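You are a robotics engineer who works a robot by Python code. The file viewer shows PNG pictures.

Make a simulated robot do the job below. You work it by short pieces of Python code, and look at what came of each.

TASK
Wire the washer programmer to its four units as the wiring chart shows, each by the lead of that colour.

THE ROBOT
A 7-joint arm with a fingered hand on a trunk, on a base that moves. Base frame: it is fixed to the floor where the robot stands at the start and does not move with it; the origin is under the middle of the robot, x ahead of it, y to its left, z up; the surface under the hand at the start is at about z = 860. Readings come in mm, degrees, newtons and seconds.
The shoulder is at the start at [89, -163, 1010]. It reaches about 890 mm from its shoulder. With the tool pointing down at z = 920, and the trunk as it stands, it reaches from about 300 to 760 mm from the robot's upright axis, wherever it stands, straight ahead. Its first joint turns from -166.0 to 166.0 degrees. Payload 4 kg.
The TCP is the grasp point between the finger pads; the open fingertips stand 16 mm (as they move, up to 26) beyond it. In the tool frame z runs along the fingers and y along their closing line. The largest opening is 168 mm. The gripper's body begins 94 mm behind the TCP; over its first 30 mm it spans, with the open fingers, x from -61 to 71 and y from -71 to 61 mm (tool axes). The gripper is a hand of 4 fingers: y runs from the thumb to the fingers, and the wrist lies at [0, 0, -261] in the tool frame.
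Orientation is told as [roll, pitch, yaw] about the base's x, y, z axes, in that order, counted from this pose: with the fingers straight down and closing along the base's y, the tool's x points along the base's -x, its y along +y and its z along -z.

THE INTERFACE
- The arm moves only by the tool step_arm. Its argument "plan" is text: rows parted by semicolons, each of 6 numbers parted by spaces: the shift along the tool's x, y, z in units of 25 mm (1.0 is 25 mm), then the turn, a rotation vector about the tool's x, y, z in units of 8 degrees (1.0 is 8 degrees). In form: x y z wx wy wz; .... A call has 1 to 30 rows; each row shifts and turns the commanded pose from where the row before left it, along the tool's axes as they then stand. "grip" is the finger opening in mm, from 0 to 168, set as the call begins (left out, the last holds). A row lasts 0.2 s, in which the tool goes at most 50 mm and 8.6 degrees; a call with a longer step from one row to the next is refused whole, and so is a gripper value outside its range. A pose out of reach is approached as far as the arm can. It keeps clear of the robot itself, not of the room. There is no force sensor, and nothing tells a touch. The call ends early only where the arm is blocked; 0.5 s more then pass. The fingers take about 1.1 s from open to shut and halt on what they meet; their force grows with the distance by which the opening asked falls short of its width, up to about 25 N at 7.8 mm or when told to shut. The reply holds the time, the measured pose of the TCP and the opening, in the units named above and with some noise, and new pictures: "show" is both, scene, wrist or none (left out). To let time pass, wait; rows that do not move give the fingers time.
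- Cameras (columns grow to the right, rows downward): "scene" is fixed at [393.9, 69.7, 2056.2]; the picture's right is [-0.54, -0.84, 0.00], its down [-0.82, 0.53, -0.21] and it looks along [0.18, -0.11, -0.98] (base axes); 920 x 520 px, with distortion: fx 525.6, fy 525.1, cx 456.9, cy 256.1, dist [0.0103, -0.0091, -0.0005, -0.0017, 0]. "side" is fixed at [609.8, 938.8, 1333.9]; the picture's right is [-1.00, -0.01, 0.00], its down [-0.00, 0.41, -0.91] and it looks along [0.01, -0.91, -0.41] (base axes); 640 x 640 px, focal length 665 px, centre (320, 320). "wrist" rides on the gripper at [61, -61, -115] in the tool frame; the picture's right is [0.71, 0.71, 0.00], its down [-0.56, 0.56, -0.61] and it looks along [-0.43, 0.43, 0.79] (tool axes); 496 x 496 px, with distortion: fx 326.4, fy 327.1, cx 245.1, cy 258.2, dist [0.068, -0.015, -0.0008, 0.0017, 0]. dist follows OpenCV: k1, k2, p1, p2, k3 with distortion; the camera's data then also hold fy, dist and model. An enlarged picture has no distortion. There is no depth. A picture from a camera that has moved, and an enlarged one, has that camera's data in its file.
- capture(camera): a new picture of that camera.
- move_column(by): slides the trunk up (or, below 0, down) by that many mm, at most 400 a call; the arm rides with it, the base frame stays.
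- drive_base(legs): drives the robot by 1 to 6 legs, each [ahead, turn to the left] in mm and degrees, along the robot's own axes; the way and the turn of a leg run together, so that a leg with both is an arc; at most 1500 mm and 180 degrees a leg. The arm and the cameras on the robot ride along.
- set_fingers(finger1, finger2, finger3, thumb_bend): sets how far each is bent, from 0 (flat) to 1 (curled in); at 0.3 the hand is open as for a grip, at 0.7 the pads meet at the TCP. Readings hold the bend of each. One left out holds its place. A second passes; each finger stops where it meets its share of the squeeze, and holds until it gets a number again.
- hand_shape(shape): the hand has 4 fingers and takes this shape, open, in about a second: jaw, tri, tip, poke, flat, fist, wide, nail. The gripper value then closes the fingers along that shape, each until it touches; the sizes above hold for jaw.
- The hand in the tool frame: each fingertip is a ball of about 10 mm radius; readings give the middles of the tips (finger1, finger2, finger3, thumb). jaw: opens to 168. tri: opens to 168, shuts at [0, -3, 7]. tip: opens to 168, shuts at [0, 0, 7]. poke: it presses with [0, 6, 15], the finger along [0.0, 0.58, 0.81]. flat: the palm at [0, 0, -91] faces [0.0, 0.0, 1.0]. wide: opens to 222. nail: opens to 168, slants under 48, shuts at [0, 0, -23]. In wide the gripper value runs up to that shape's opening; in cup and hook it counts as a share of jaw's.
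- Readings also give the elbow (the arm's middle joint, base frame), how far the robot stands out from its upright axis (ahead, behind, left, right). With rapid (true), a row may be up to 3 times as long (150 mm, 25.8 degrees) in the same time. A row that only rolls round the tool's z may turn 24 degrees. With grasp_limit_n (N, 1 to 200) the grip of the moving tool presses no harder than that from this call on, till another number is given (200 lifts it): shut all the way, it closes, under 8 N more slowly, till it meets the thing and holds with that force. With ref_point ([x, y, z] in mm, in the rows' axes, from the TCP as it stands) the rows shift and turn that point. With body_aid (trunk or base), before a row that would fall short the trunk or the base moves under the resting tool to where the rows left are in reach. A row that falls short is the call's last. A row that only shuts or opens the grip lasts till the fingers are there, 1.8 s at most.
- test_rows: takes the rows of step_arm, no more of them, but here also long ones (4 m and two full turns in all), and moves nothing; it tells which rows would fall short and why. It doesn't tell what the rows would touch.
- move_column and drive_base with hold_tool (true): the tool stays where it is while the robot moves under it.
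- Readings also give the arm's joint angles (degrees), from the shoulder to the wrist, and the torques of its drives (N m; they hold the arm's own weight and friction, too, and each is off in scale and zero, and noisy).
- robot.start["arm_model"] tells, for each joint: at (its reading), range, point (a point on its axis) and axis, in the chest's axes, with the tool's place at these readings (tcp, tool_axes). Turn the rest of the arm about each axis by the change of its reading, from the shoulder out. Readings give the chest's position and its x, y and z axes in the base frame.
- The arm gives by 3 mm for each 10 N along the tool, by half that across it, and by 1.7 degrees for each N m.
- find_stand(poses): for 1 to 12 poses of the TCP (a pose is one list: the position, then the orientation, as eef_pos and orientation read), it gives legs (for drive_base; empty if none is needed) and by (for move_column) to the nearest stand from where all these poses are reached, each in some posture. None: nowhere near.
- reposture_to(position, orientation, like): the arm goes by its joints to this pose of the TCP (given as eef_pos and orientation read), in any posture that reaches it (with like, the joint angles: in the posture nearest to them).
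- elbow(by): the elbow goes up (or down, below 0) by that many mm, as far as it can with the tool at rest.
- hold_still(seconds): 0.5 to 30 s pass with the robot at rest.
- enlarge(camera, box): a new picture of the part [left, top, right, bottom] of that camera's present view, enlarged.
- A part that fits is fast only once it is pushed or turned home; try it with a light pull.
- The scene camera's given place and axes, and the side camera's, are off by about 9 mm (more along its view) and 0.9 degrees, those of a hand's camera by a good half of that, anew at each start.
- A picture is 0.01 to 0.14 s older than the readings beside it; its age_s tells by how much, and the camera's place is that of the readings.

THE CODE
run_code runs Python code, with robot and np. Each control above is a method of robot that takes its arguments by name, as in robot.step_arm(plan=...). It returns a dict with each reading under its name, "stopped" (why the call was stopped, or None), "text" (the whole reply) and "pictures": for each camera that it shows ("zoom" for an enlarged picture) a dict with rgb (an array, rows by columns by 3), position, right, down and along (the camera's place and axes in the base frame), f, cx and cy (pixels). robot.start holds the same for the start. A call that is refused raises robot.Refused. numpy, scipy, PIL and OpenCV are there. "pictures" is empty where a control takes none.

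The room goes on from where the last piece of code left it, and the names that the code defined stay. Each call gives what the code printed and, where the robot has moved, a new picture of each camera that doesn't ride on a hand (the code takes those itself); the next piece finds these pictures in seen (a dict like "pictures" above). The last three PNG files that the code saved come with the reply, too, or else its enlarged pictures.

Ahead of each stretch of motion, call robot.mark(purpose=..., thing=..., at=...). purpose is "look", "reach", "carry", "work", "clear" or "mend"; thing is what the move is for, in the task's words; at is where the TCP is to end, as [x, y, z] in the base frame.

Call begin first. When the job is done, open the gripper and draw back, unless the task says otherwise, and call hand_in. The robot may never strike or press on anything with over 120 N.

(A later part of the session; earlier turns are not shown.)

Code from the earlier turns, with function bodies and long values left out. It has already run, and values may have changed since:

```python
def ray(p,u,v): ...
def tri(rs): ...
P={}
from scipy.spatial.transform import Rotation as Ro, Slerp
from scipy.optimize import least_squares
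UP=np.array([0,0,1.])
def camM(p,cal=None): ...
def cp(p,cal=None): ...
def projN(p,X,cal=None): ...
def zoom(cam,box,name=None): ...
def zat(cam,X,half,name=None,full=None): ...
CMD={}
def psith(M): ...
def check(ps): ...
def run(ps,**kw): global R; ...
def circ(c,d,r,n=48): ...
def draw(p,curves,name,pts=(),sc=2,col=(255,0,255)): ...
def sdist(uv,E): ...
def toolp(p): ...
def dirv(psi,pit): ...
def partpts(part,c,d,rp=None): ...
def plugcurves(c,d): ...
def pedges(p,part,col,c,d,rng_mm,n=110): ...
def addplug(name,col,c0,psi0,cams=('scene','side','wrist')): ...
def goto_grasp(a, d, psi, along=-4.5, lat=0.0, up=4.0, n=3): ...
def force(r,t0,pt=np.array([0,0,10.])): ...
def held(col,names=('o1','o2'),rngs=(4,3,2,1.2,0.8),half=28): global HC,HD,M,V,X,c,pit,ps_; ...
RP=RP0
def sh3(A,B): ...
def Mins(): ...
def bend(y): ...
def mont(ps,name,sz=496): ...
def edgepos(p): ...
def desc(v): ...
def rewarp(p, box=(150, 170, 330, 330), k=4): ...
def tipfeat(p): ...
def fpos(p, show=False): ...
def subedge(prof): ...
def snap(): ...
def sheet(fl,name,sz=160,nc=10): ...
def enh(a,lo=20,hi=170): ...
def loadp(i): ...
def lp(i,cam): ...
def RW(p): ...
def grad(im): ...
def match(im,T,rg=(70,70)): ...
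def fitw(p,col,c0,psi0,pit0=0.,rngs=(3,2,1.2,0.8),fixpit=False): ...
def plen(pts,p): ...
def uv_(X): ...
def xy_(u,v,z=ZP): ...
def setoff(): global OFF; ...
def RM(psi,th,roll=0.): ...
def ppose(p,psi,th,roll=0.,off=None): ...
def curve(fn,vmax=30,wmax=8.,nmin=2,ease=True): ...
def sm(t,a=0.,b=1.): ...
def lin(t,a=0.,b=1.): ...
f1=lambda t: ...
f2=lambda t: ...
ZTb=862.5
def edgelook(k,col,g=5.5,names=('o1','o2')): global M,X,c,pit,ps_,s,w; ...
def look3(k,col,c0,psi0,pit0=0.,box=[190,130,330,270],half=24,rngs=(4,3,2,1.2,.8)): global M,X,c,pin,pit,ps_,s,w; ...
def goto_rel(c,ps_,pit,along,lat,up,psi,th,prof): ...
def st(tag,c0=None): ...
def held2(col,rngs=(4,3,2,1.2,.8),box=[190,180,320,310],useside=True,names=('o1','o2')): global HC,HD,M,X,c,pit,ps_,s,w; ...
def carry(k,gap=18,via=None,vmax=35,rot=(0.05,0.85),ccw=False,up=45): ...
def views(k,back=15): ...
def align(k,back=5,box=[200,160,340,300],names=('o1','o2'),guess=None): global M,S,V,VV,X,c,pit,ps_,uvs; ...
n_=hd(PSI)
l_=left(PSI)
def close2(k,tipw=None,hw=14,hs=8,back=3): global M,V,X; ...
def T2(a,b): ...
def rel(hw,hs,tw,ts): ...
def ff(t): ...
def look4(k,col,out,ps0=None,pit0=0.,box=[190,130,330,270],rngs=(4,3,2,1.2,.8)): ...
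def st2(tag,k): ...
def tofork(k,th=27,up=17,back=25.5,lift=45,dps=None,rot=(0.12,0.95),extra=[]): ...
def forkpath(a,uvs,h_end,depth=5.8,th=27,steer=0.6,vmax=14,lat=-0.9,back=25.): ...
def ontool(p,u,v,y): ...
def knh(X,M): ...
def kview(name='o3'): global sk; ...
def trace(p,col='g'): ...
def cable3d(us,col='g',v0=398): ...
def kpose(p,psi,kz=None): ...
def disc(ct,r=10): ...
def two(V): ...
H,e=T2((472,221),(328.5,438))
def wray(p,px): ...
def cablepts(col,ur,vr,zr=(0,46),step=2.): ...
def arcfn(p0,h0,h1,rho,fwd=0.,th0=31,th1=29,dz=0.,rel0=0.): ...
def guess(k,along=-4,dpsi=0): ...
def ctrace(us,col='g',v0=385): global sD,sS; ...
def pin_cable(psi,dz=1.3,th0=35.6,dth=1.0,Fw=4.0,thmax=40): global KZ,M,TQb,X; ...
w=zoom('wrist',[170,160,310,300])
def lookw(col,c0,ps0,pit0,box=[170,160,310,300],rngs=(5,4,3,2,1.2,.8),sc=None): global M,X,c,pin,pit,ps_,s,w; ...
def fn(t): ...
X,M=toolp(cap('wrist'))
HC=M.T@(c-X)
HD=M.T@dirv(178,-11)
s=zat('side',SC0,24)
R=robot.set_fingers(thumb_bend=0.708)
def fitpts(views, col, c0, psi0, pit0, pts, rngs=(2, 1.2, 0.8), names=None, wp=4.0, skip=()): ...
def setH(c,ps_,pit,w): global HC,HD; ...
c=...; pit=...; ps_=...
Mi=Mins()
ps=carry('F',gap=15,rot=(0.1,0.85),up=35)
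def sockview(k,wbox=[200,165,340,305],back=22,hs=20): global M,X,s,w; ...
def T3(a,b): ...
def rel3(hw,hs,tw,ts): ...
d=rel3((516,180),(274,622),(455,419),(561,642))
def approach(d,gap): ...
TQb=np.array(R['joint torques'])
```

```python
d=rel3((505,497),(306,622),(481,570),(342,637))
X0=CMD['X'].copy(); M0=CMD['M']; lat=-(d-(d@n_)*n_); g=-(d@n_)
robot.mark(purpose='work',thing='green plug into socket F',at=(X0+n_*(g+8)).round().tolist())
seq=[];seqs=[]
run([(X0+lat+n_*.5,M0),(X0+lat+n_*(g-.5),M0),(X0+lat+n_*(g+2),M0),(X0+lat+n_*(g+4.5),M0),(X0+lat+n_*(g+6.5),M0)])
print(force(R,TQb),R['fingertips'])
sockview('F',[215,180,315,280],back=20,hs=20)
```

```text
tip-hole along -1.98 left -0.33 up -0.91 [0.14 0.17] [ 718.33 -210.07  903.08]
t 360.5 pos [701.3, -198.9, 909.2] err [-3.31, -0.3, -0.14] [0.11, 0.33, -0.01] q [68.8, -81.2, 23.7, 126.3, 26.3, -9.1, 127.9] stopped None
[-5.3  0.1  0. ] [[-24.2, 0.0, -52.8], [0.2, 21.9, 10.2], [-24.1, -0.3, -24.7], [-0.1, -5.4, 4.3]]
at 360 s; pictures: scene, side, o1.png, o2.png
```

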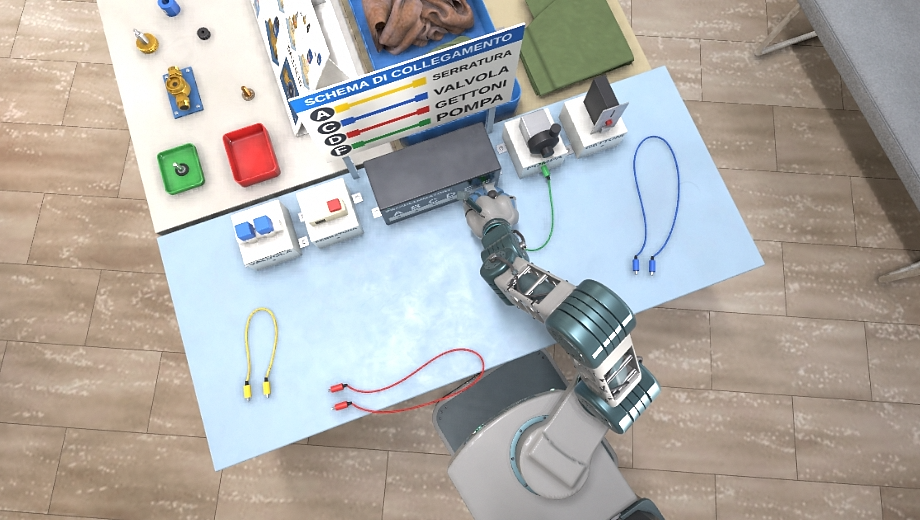

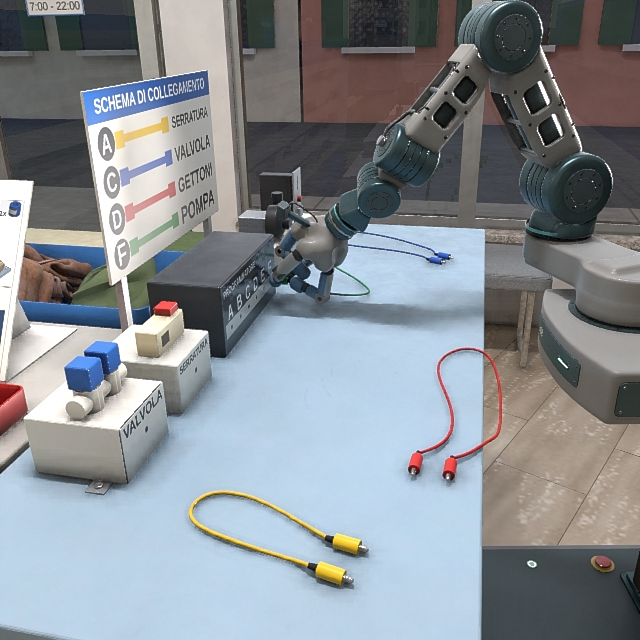

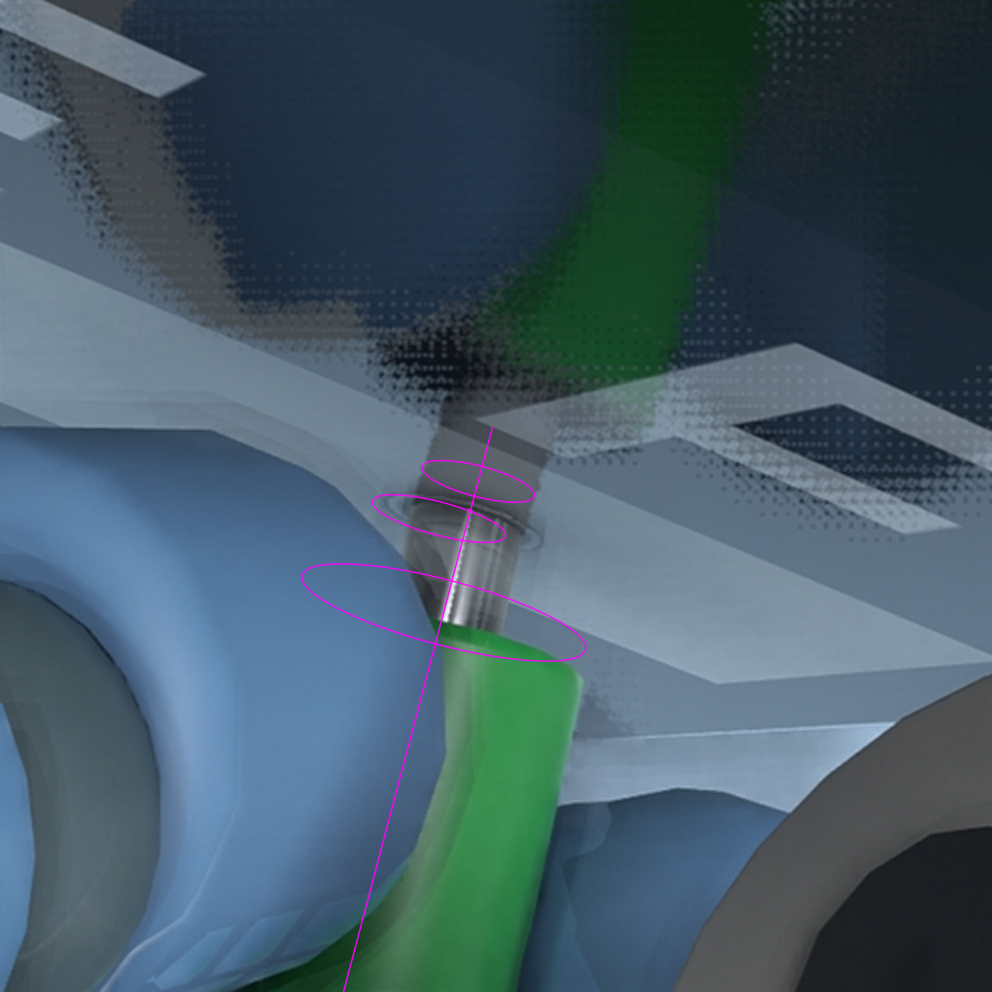

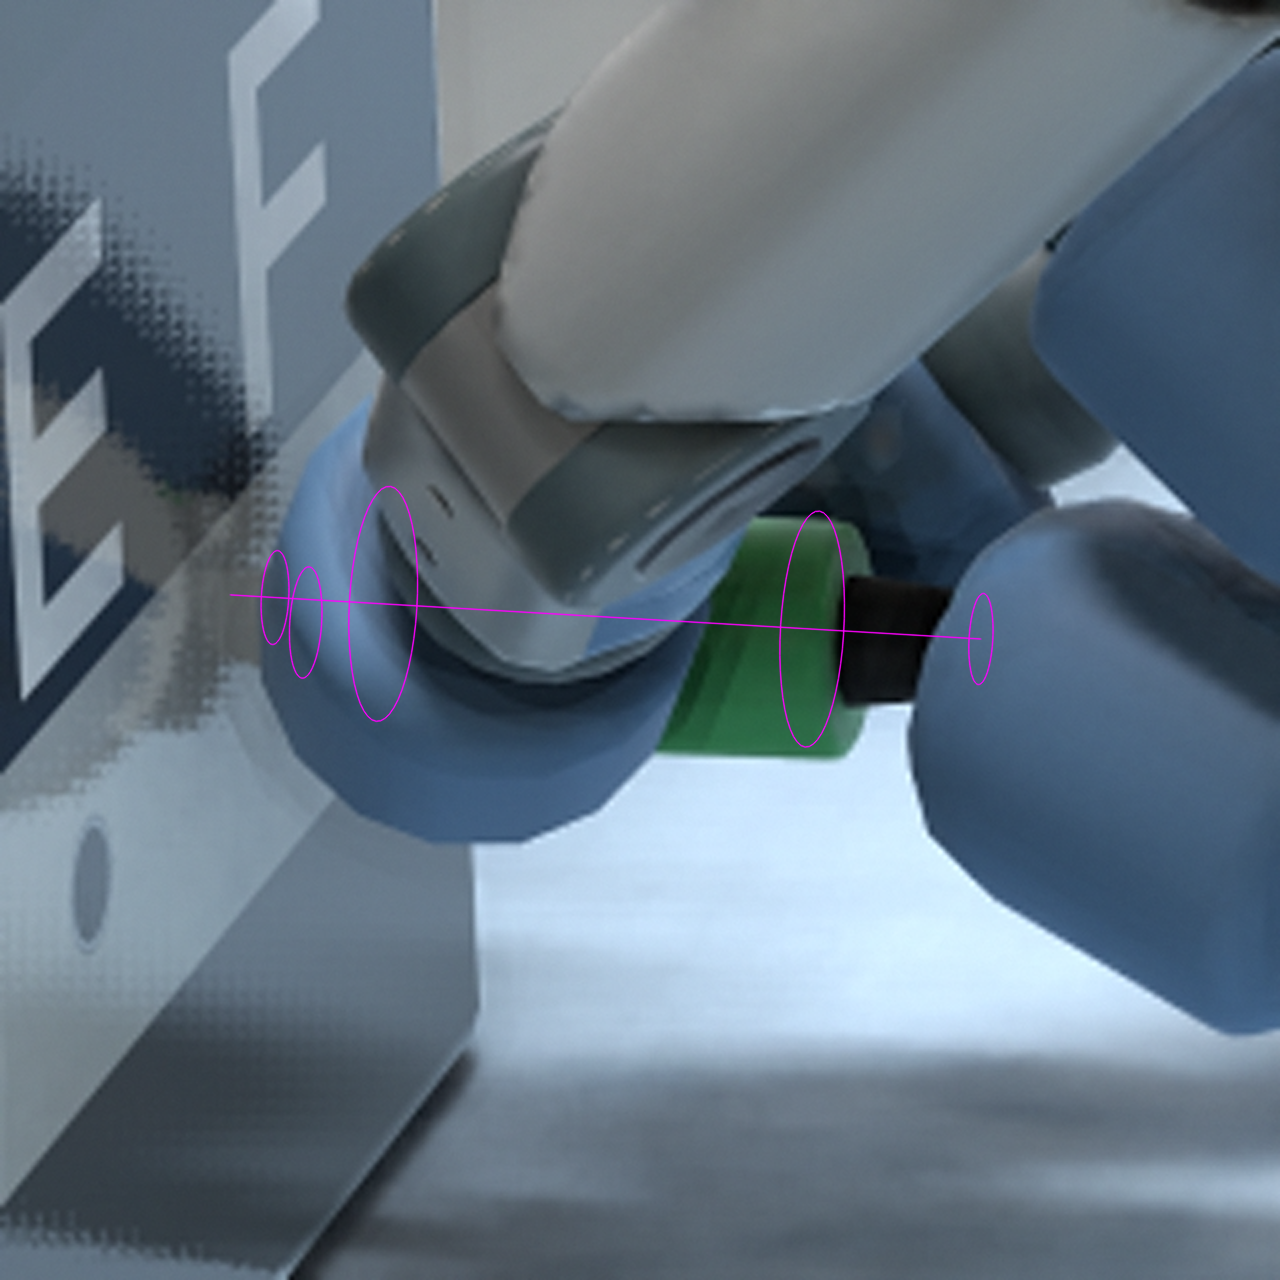

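```python
X0=CMD['X'].copy(); M0=CMD['M']
run([(X0-UP*.9+n_*1.5,M0),(X0-UP*1.2+n_*4,M0)])
print(force(R,TQb),R['fingertips'])
sockview('F',[215,180,315,280],back=20,hs=20)
```

```text
t 361.0 pos [703.5, -200.8, 907.7] err [-5.02, -1.34, -0.44] [0.11, 0.45, -0.08] q [68.7, -80.8, 24.1, 125.8, 26.1, -9.0, 127.6] stopped None
[-8.7  1.1  1.4] [[-24.2, 0.0, -52.8], [0.2, 22.1, 10.8], [-24.1, -0.3, -24.7], [0.3, -3.8, 2.9]]
at 361 s; pictures: scene, side, o1.png, o2.png
```

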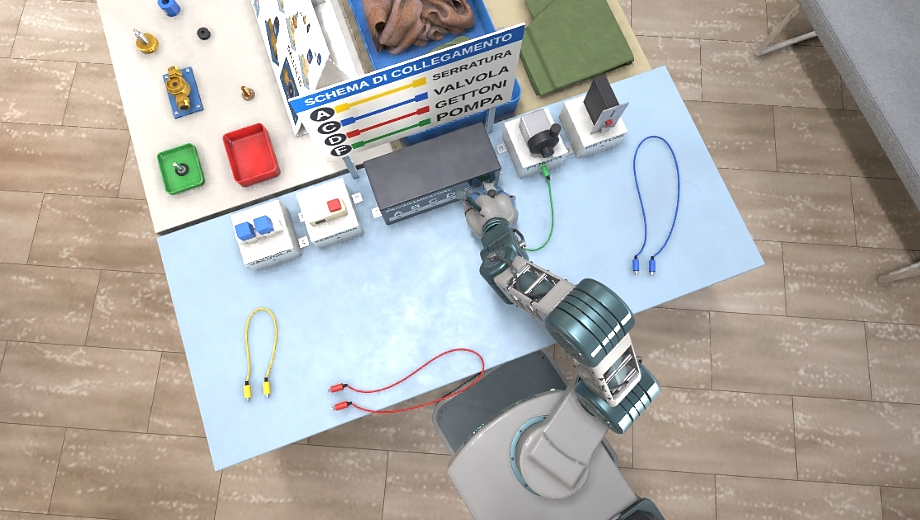

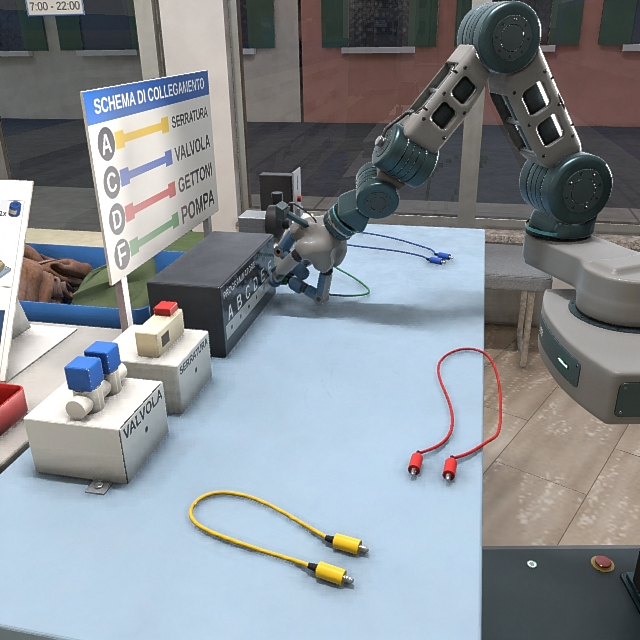

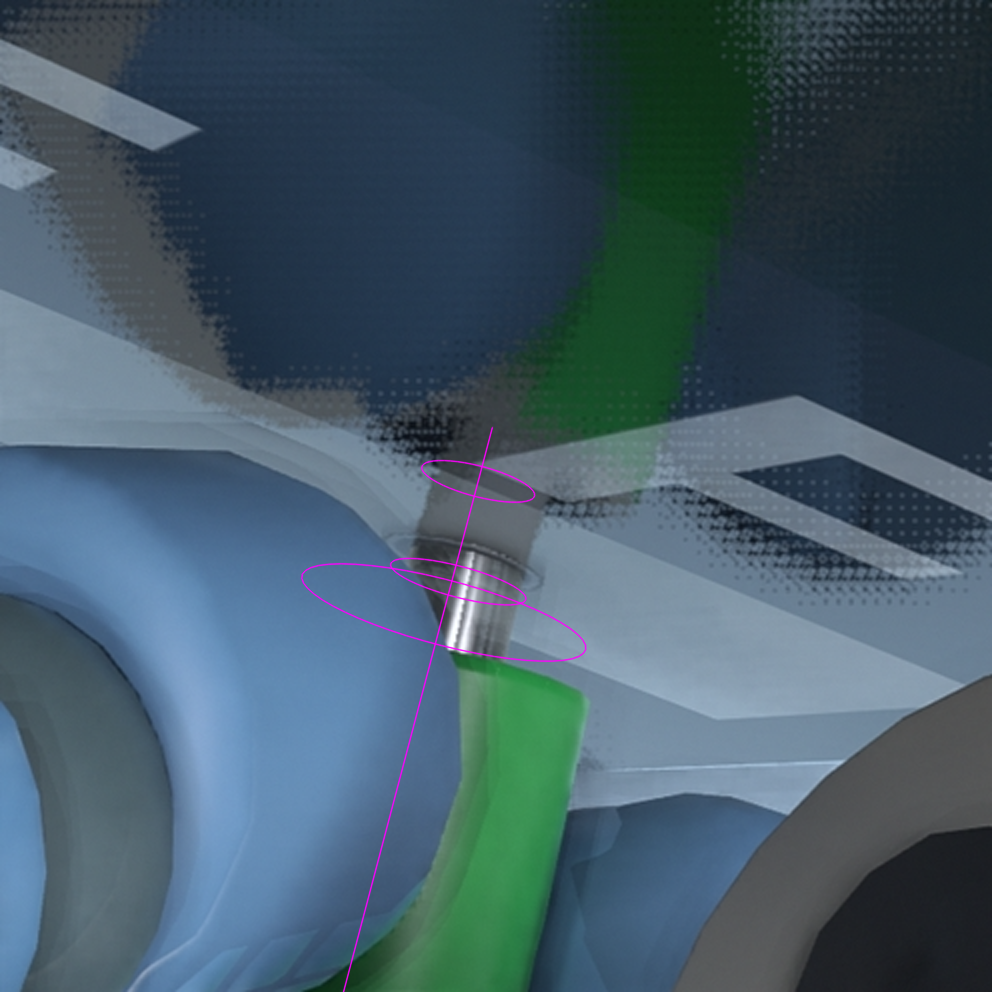

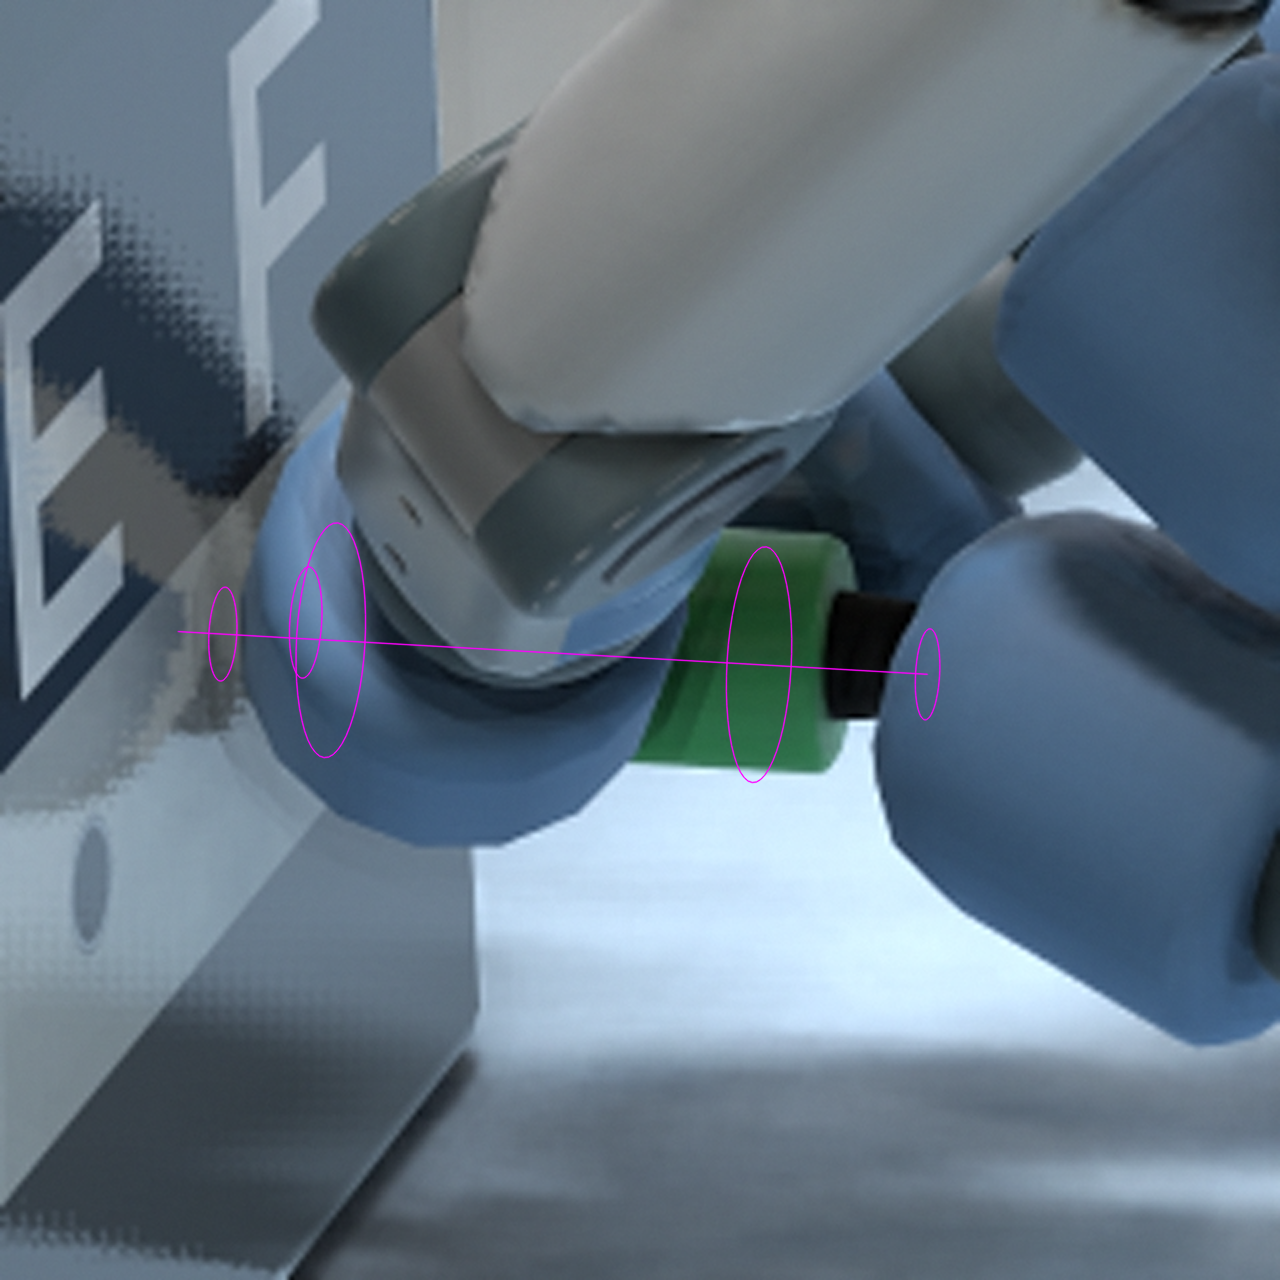

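```python
X0=CMD['X'].copy(); M0=CMD['M']; pv=np.array([0,8.5,7.]); pw=X0+M0@pv
def yawp(a,dx): 
    Mn=Ro.from_rotvec(UP*np.radians(a)).as_matrix()@M0; return (pw+dx-Mn@pv,Mn)
run([yawp(2.5,n_*1-UP*.2),yawp(5,n_*3-UP*.5)])
print(force(R,TQb),R['fingertips'])
sockview('F',[215,180,315,280],back=20,hs=20)
```

```text
t 362.1 pos [703.1, -203.3, 906.2] err [-7.52, -3.11, -1.44] [0.02, 0.37, -0.08] q [71.1, -79.1, 23.7, 126.0, 20.3, -11.9, 120.2] stopped None
[-10.6  -3.5   2.8] [[-24.2, 0.0, -52.8], [0.3, 18.7, 10.5], [-24.1, -0.3, -24.7], [0.1, -9.4, 6.0]]
at 362 s; pictures: scene, side, o1.png, o2.png
```

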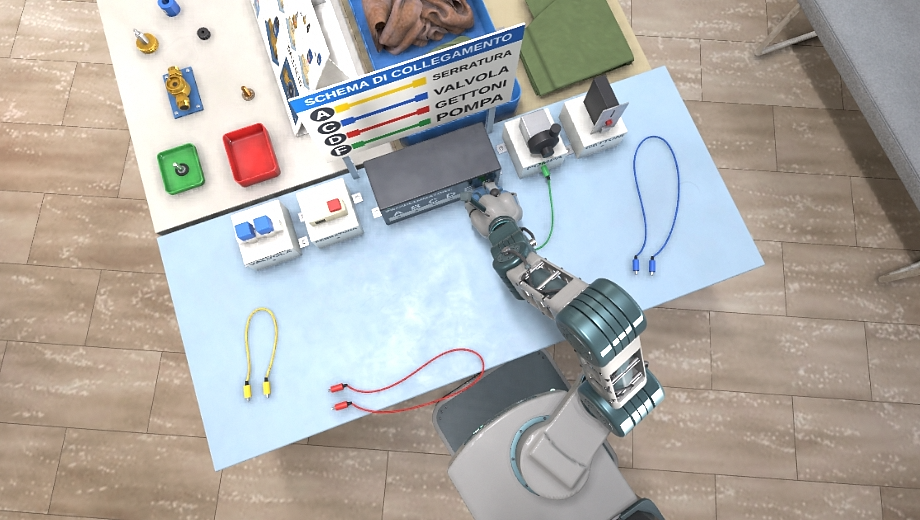

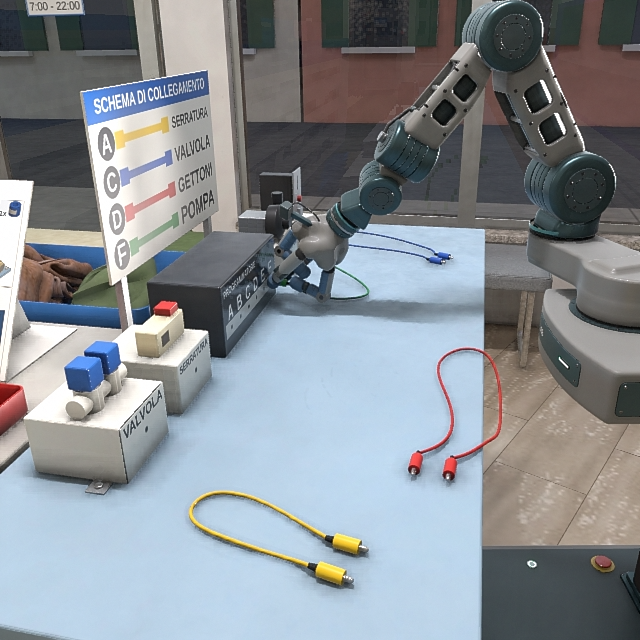

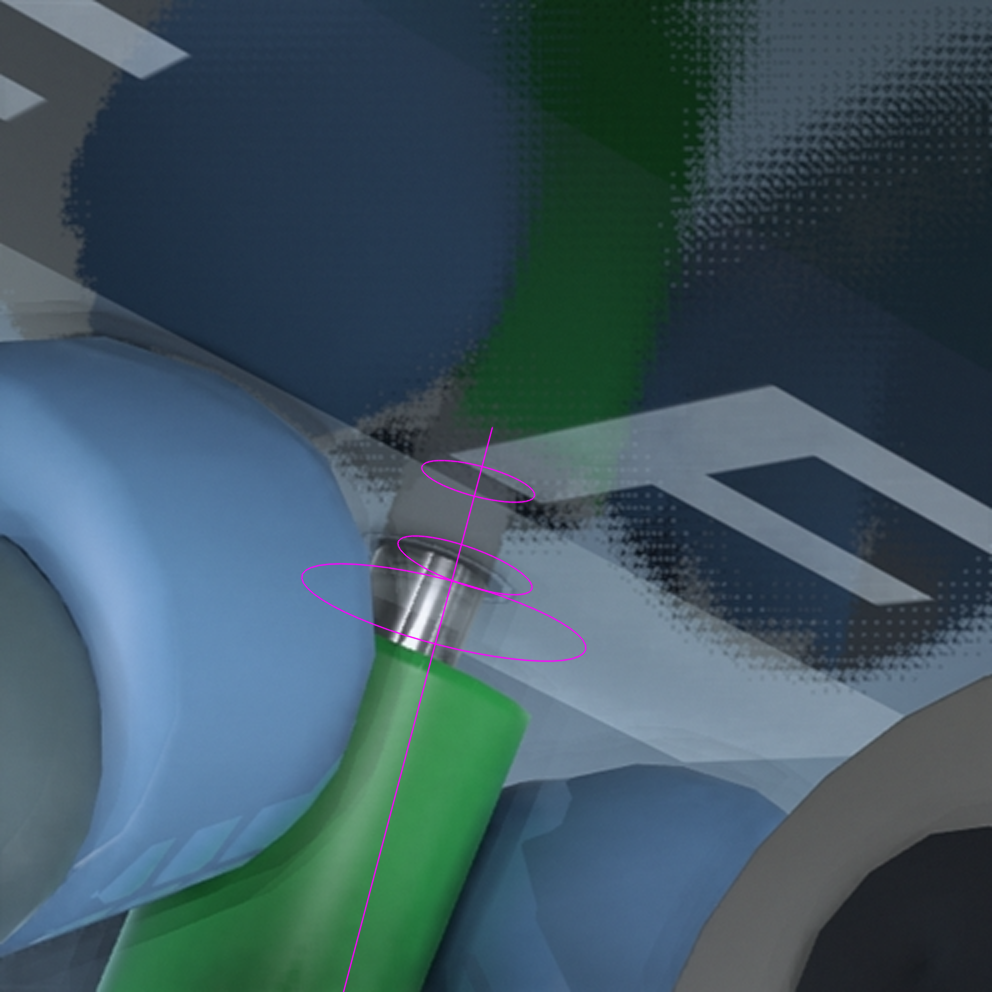

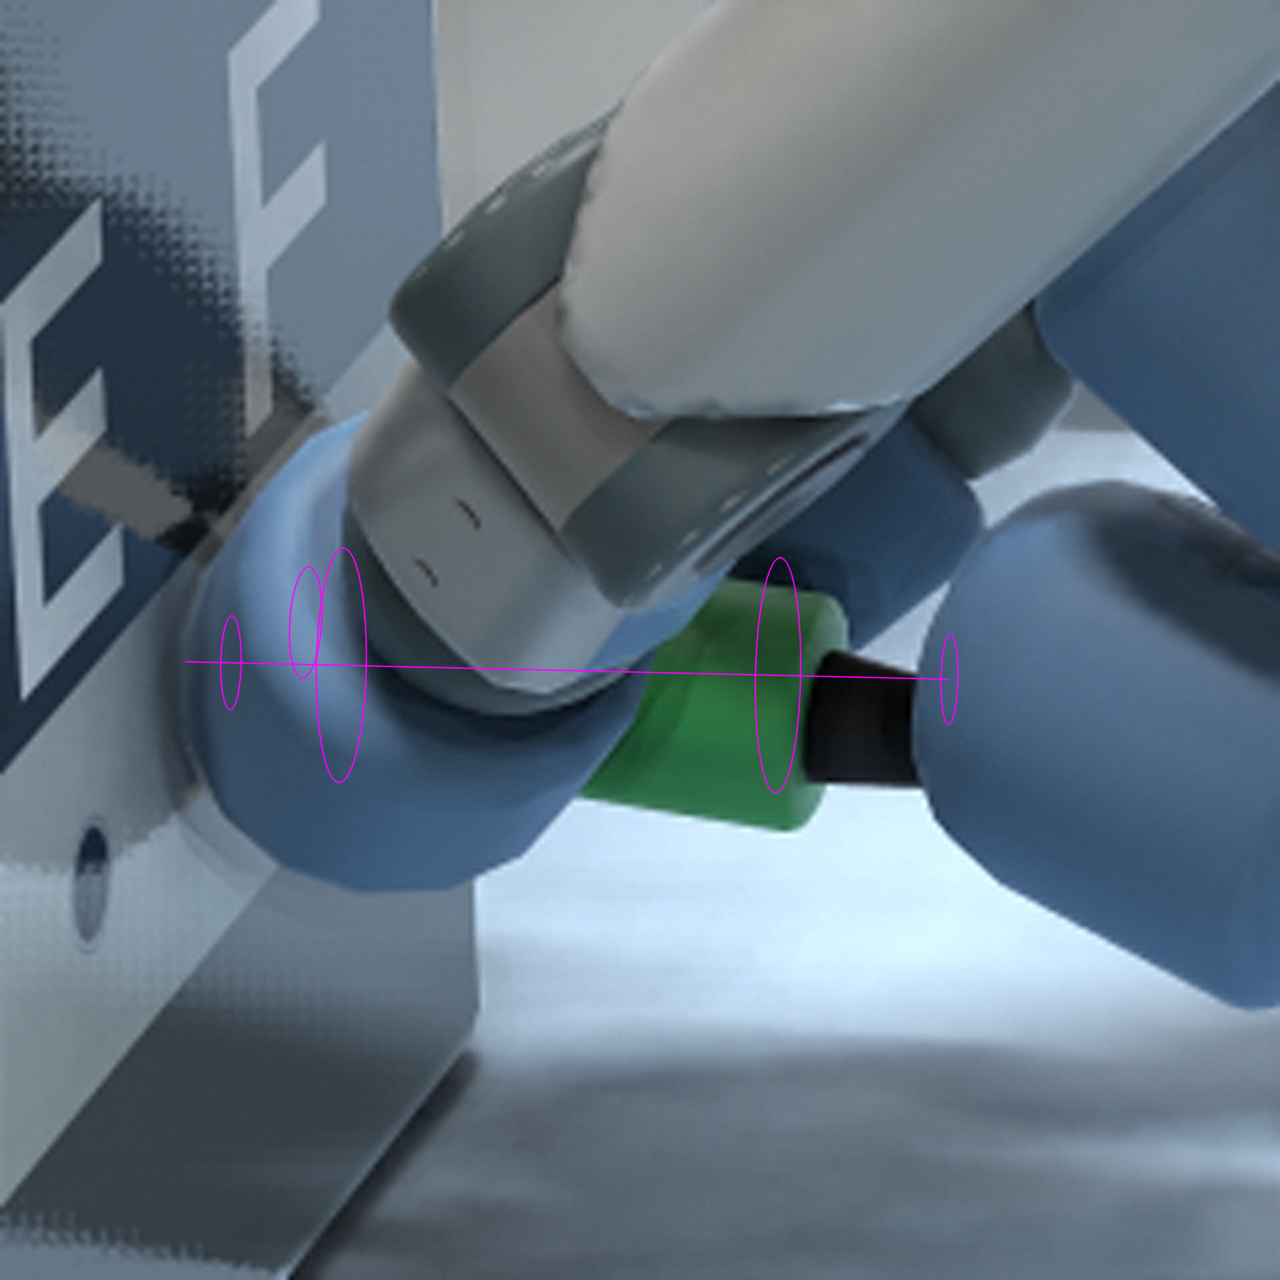

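```python
X0=CMD['X'].copy(); M0=CMD['M']; pv=np.array([0,4.7,8.]); pw=X0+M0@pv
run([yawp(2,-n_*2-l_*1.2+UP*.6),yawp(4,-n_*3.5-l_*2.2+UP*1.2)])
print(force(R,TQb),R['fingertips'])
def inview(k,name=('o1','o2')):
    global w,s,X,M
    w=zoom('wrist',[200,190,320,310]); X,M=toolp(w); s=zat('side',P[k]-n_*20,20)
    cc=P[k]-n_*(12.8+5.2)
    draw(w,[],name[0]); draw(s,plugcurves(cc,n_),name[1])
inview('F')
```

```text
t 363.2 pos [699.7, -205.2, 907.4] err [-6.6, -3.35, -1.44] [-0.19, 0.12, -0.15] q [73.4, -78.2, 23.0, 126.6, 15.4, -13.9, 114.1] stopped None
[-3.9 -5.2 -2.9] [[-24.2, 0.0, -52.8], [-0.3, 15.7, 9.0], [-24.1, -0.3, -24.7], [-0.3, -14.4, 8.7]]
at 363 s; pictures: scene, side, o1.png, o2.png
```

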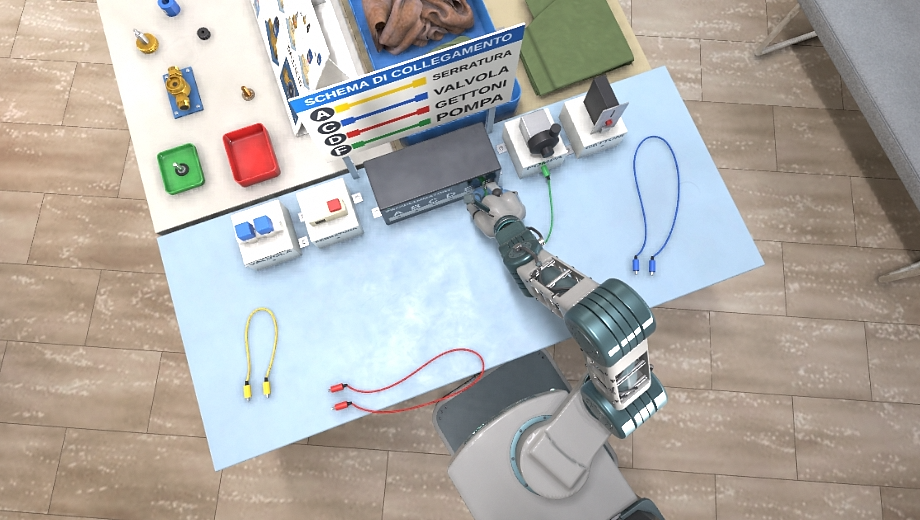

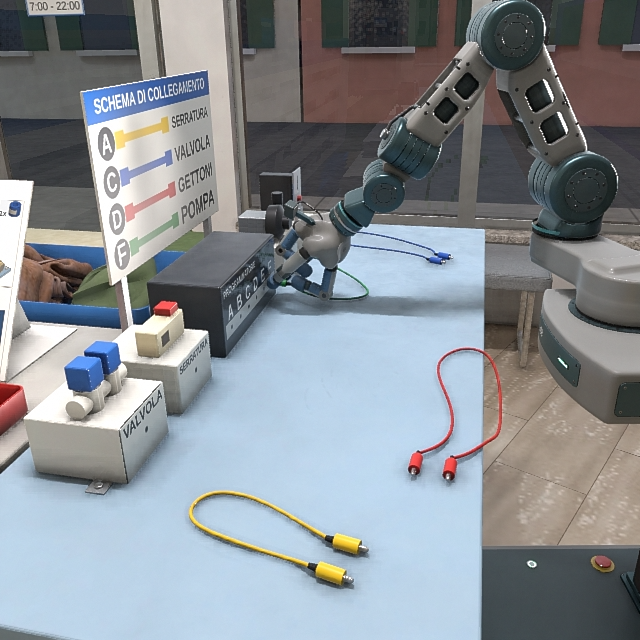

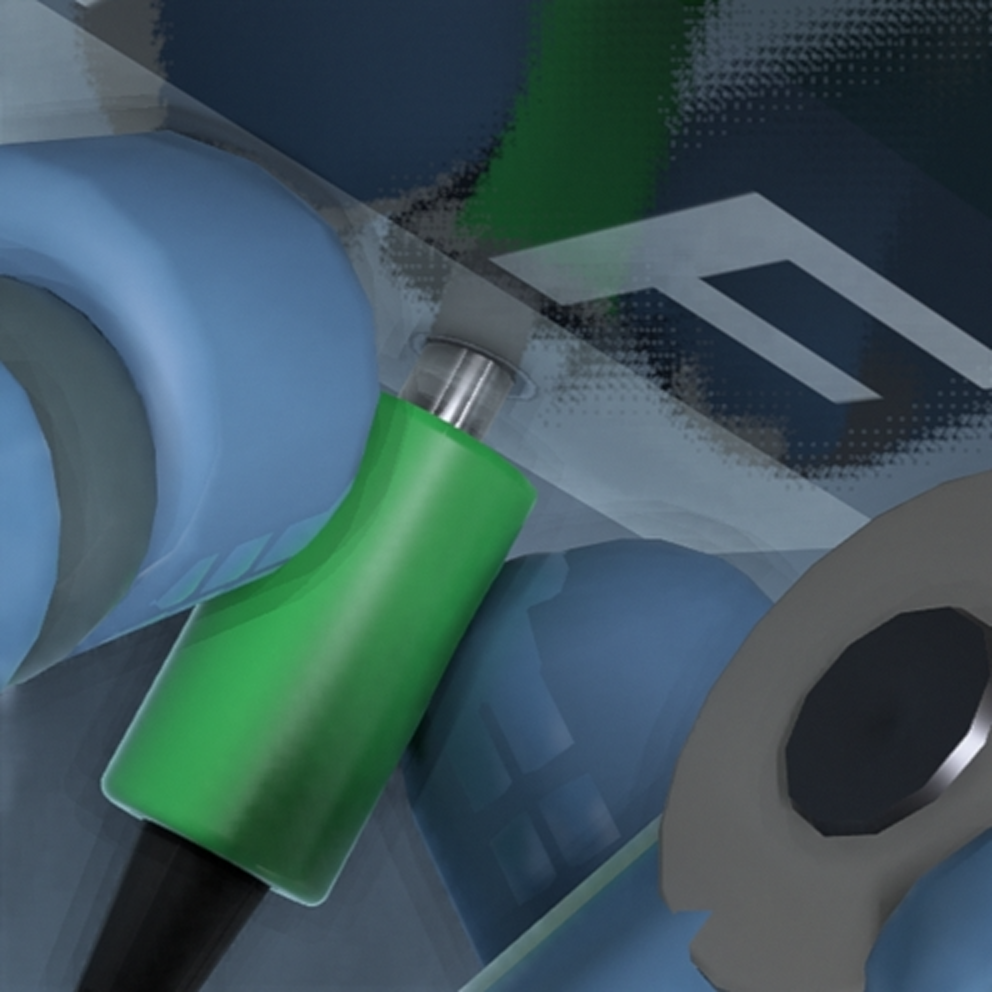

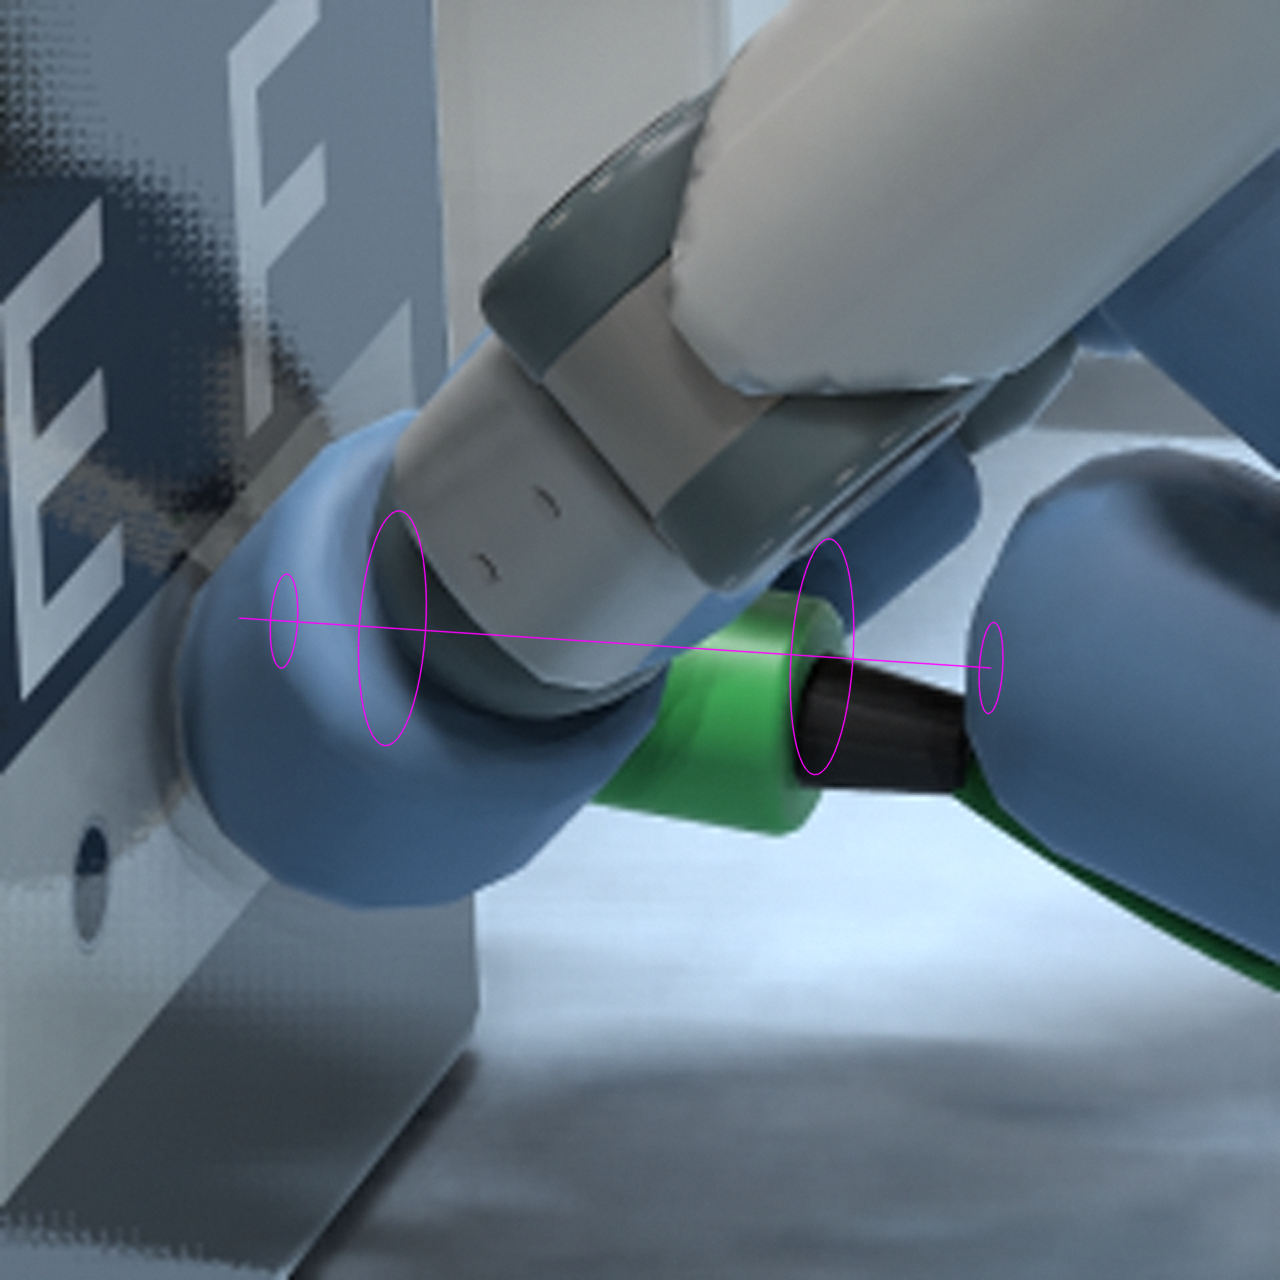

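```python
R=robot.set_fingers(finger2=bend(24),thumb_bend=bend(21))
print(force(R,TQb),R['fingertips'])
inview('F')
```

```text
[-7.3 -0.8 -0.1] [[-24.2, 0.0, -52.8], [0.2, 23.0, 8.4], [-24.1, -0.3, -24.7], [0.6, -24.6, 8.0]]
at 365 s; pictures: scene, side, o1.png, o2.png
```

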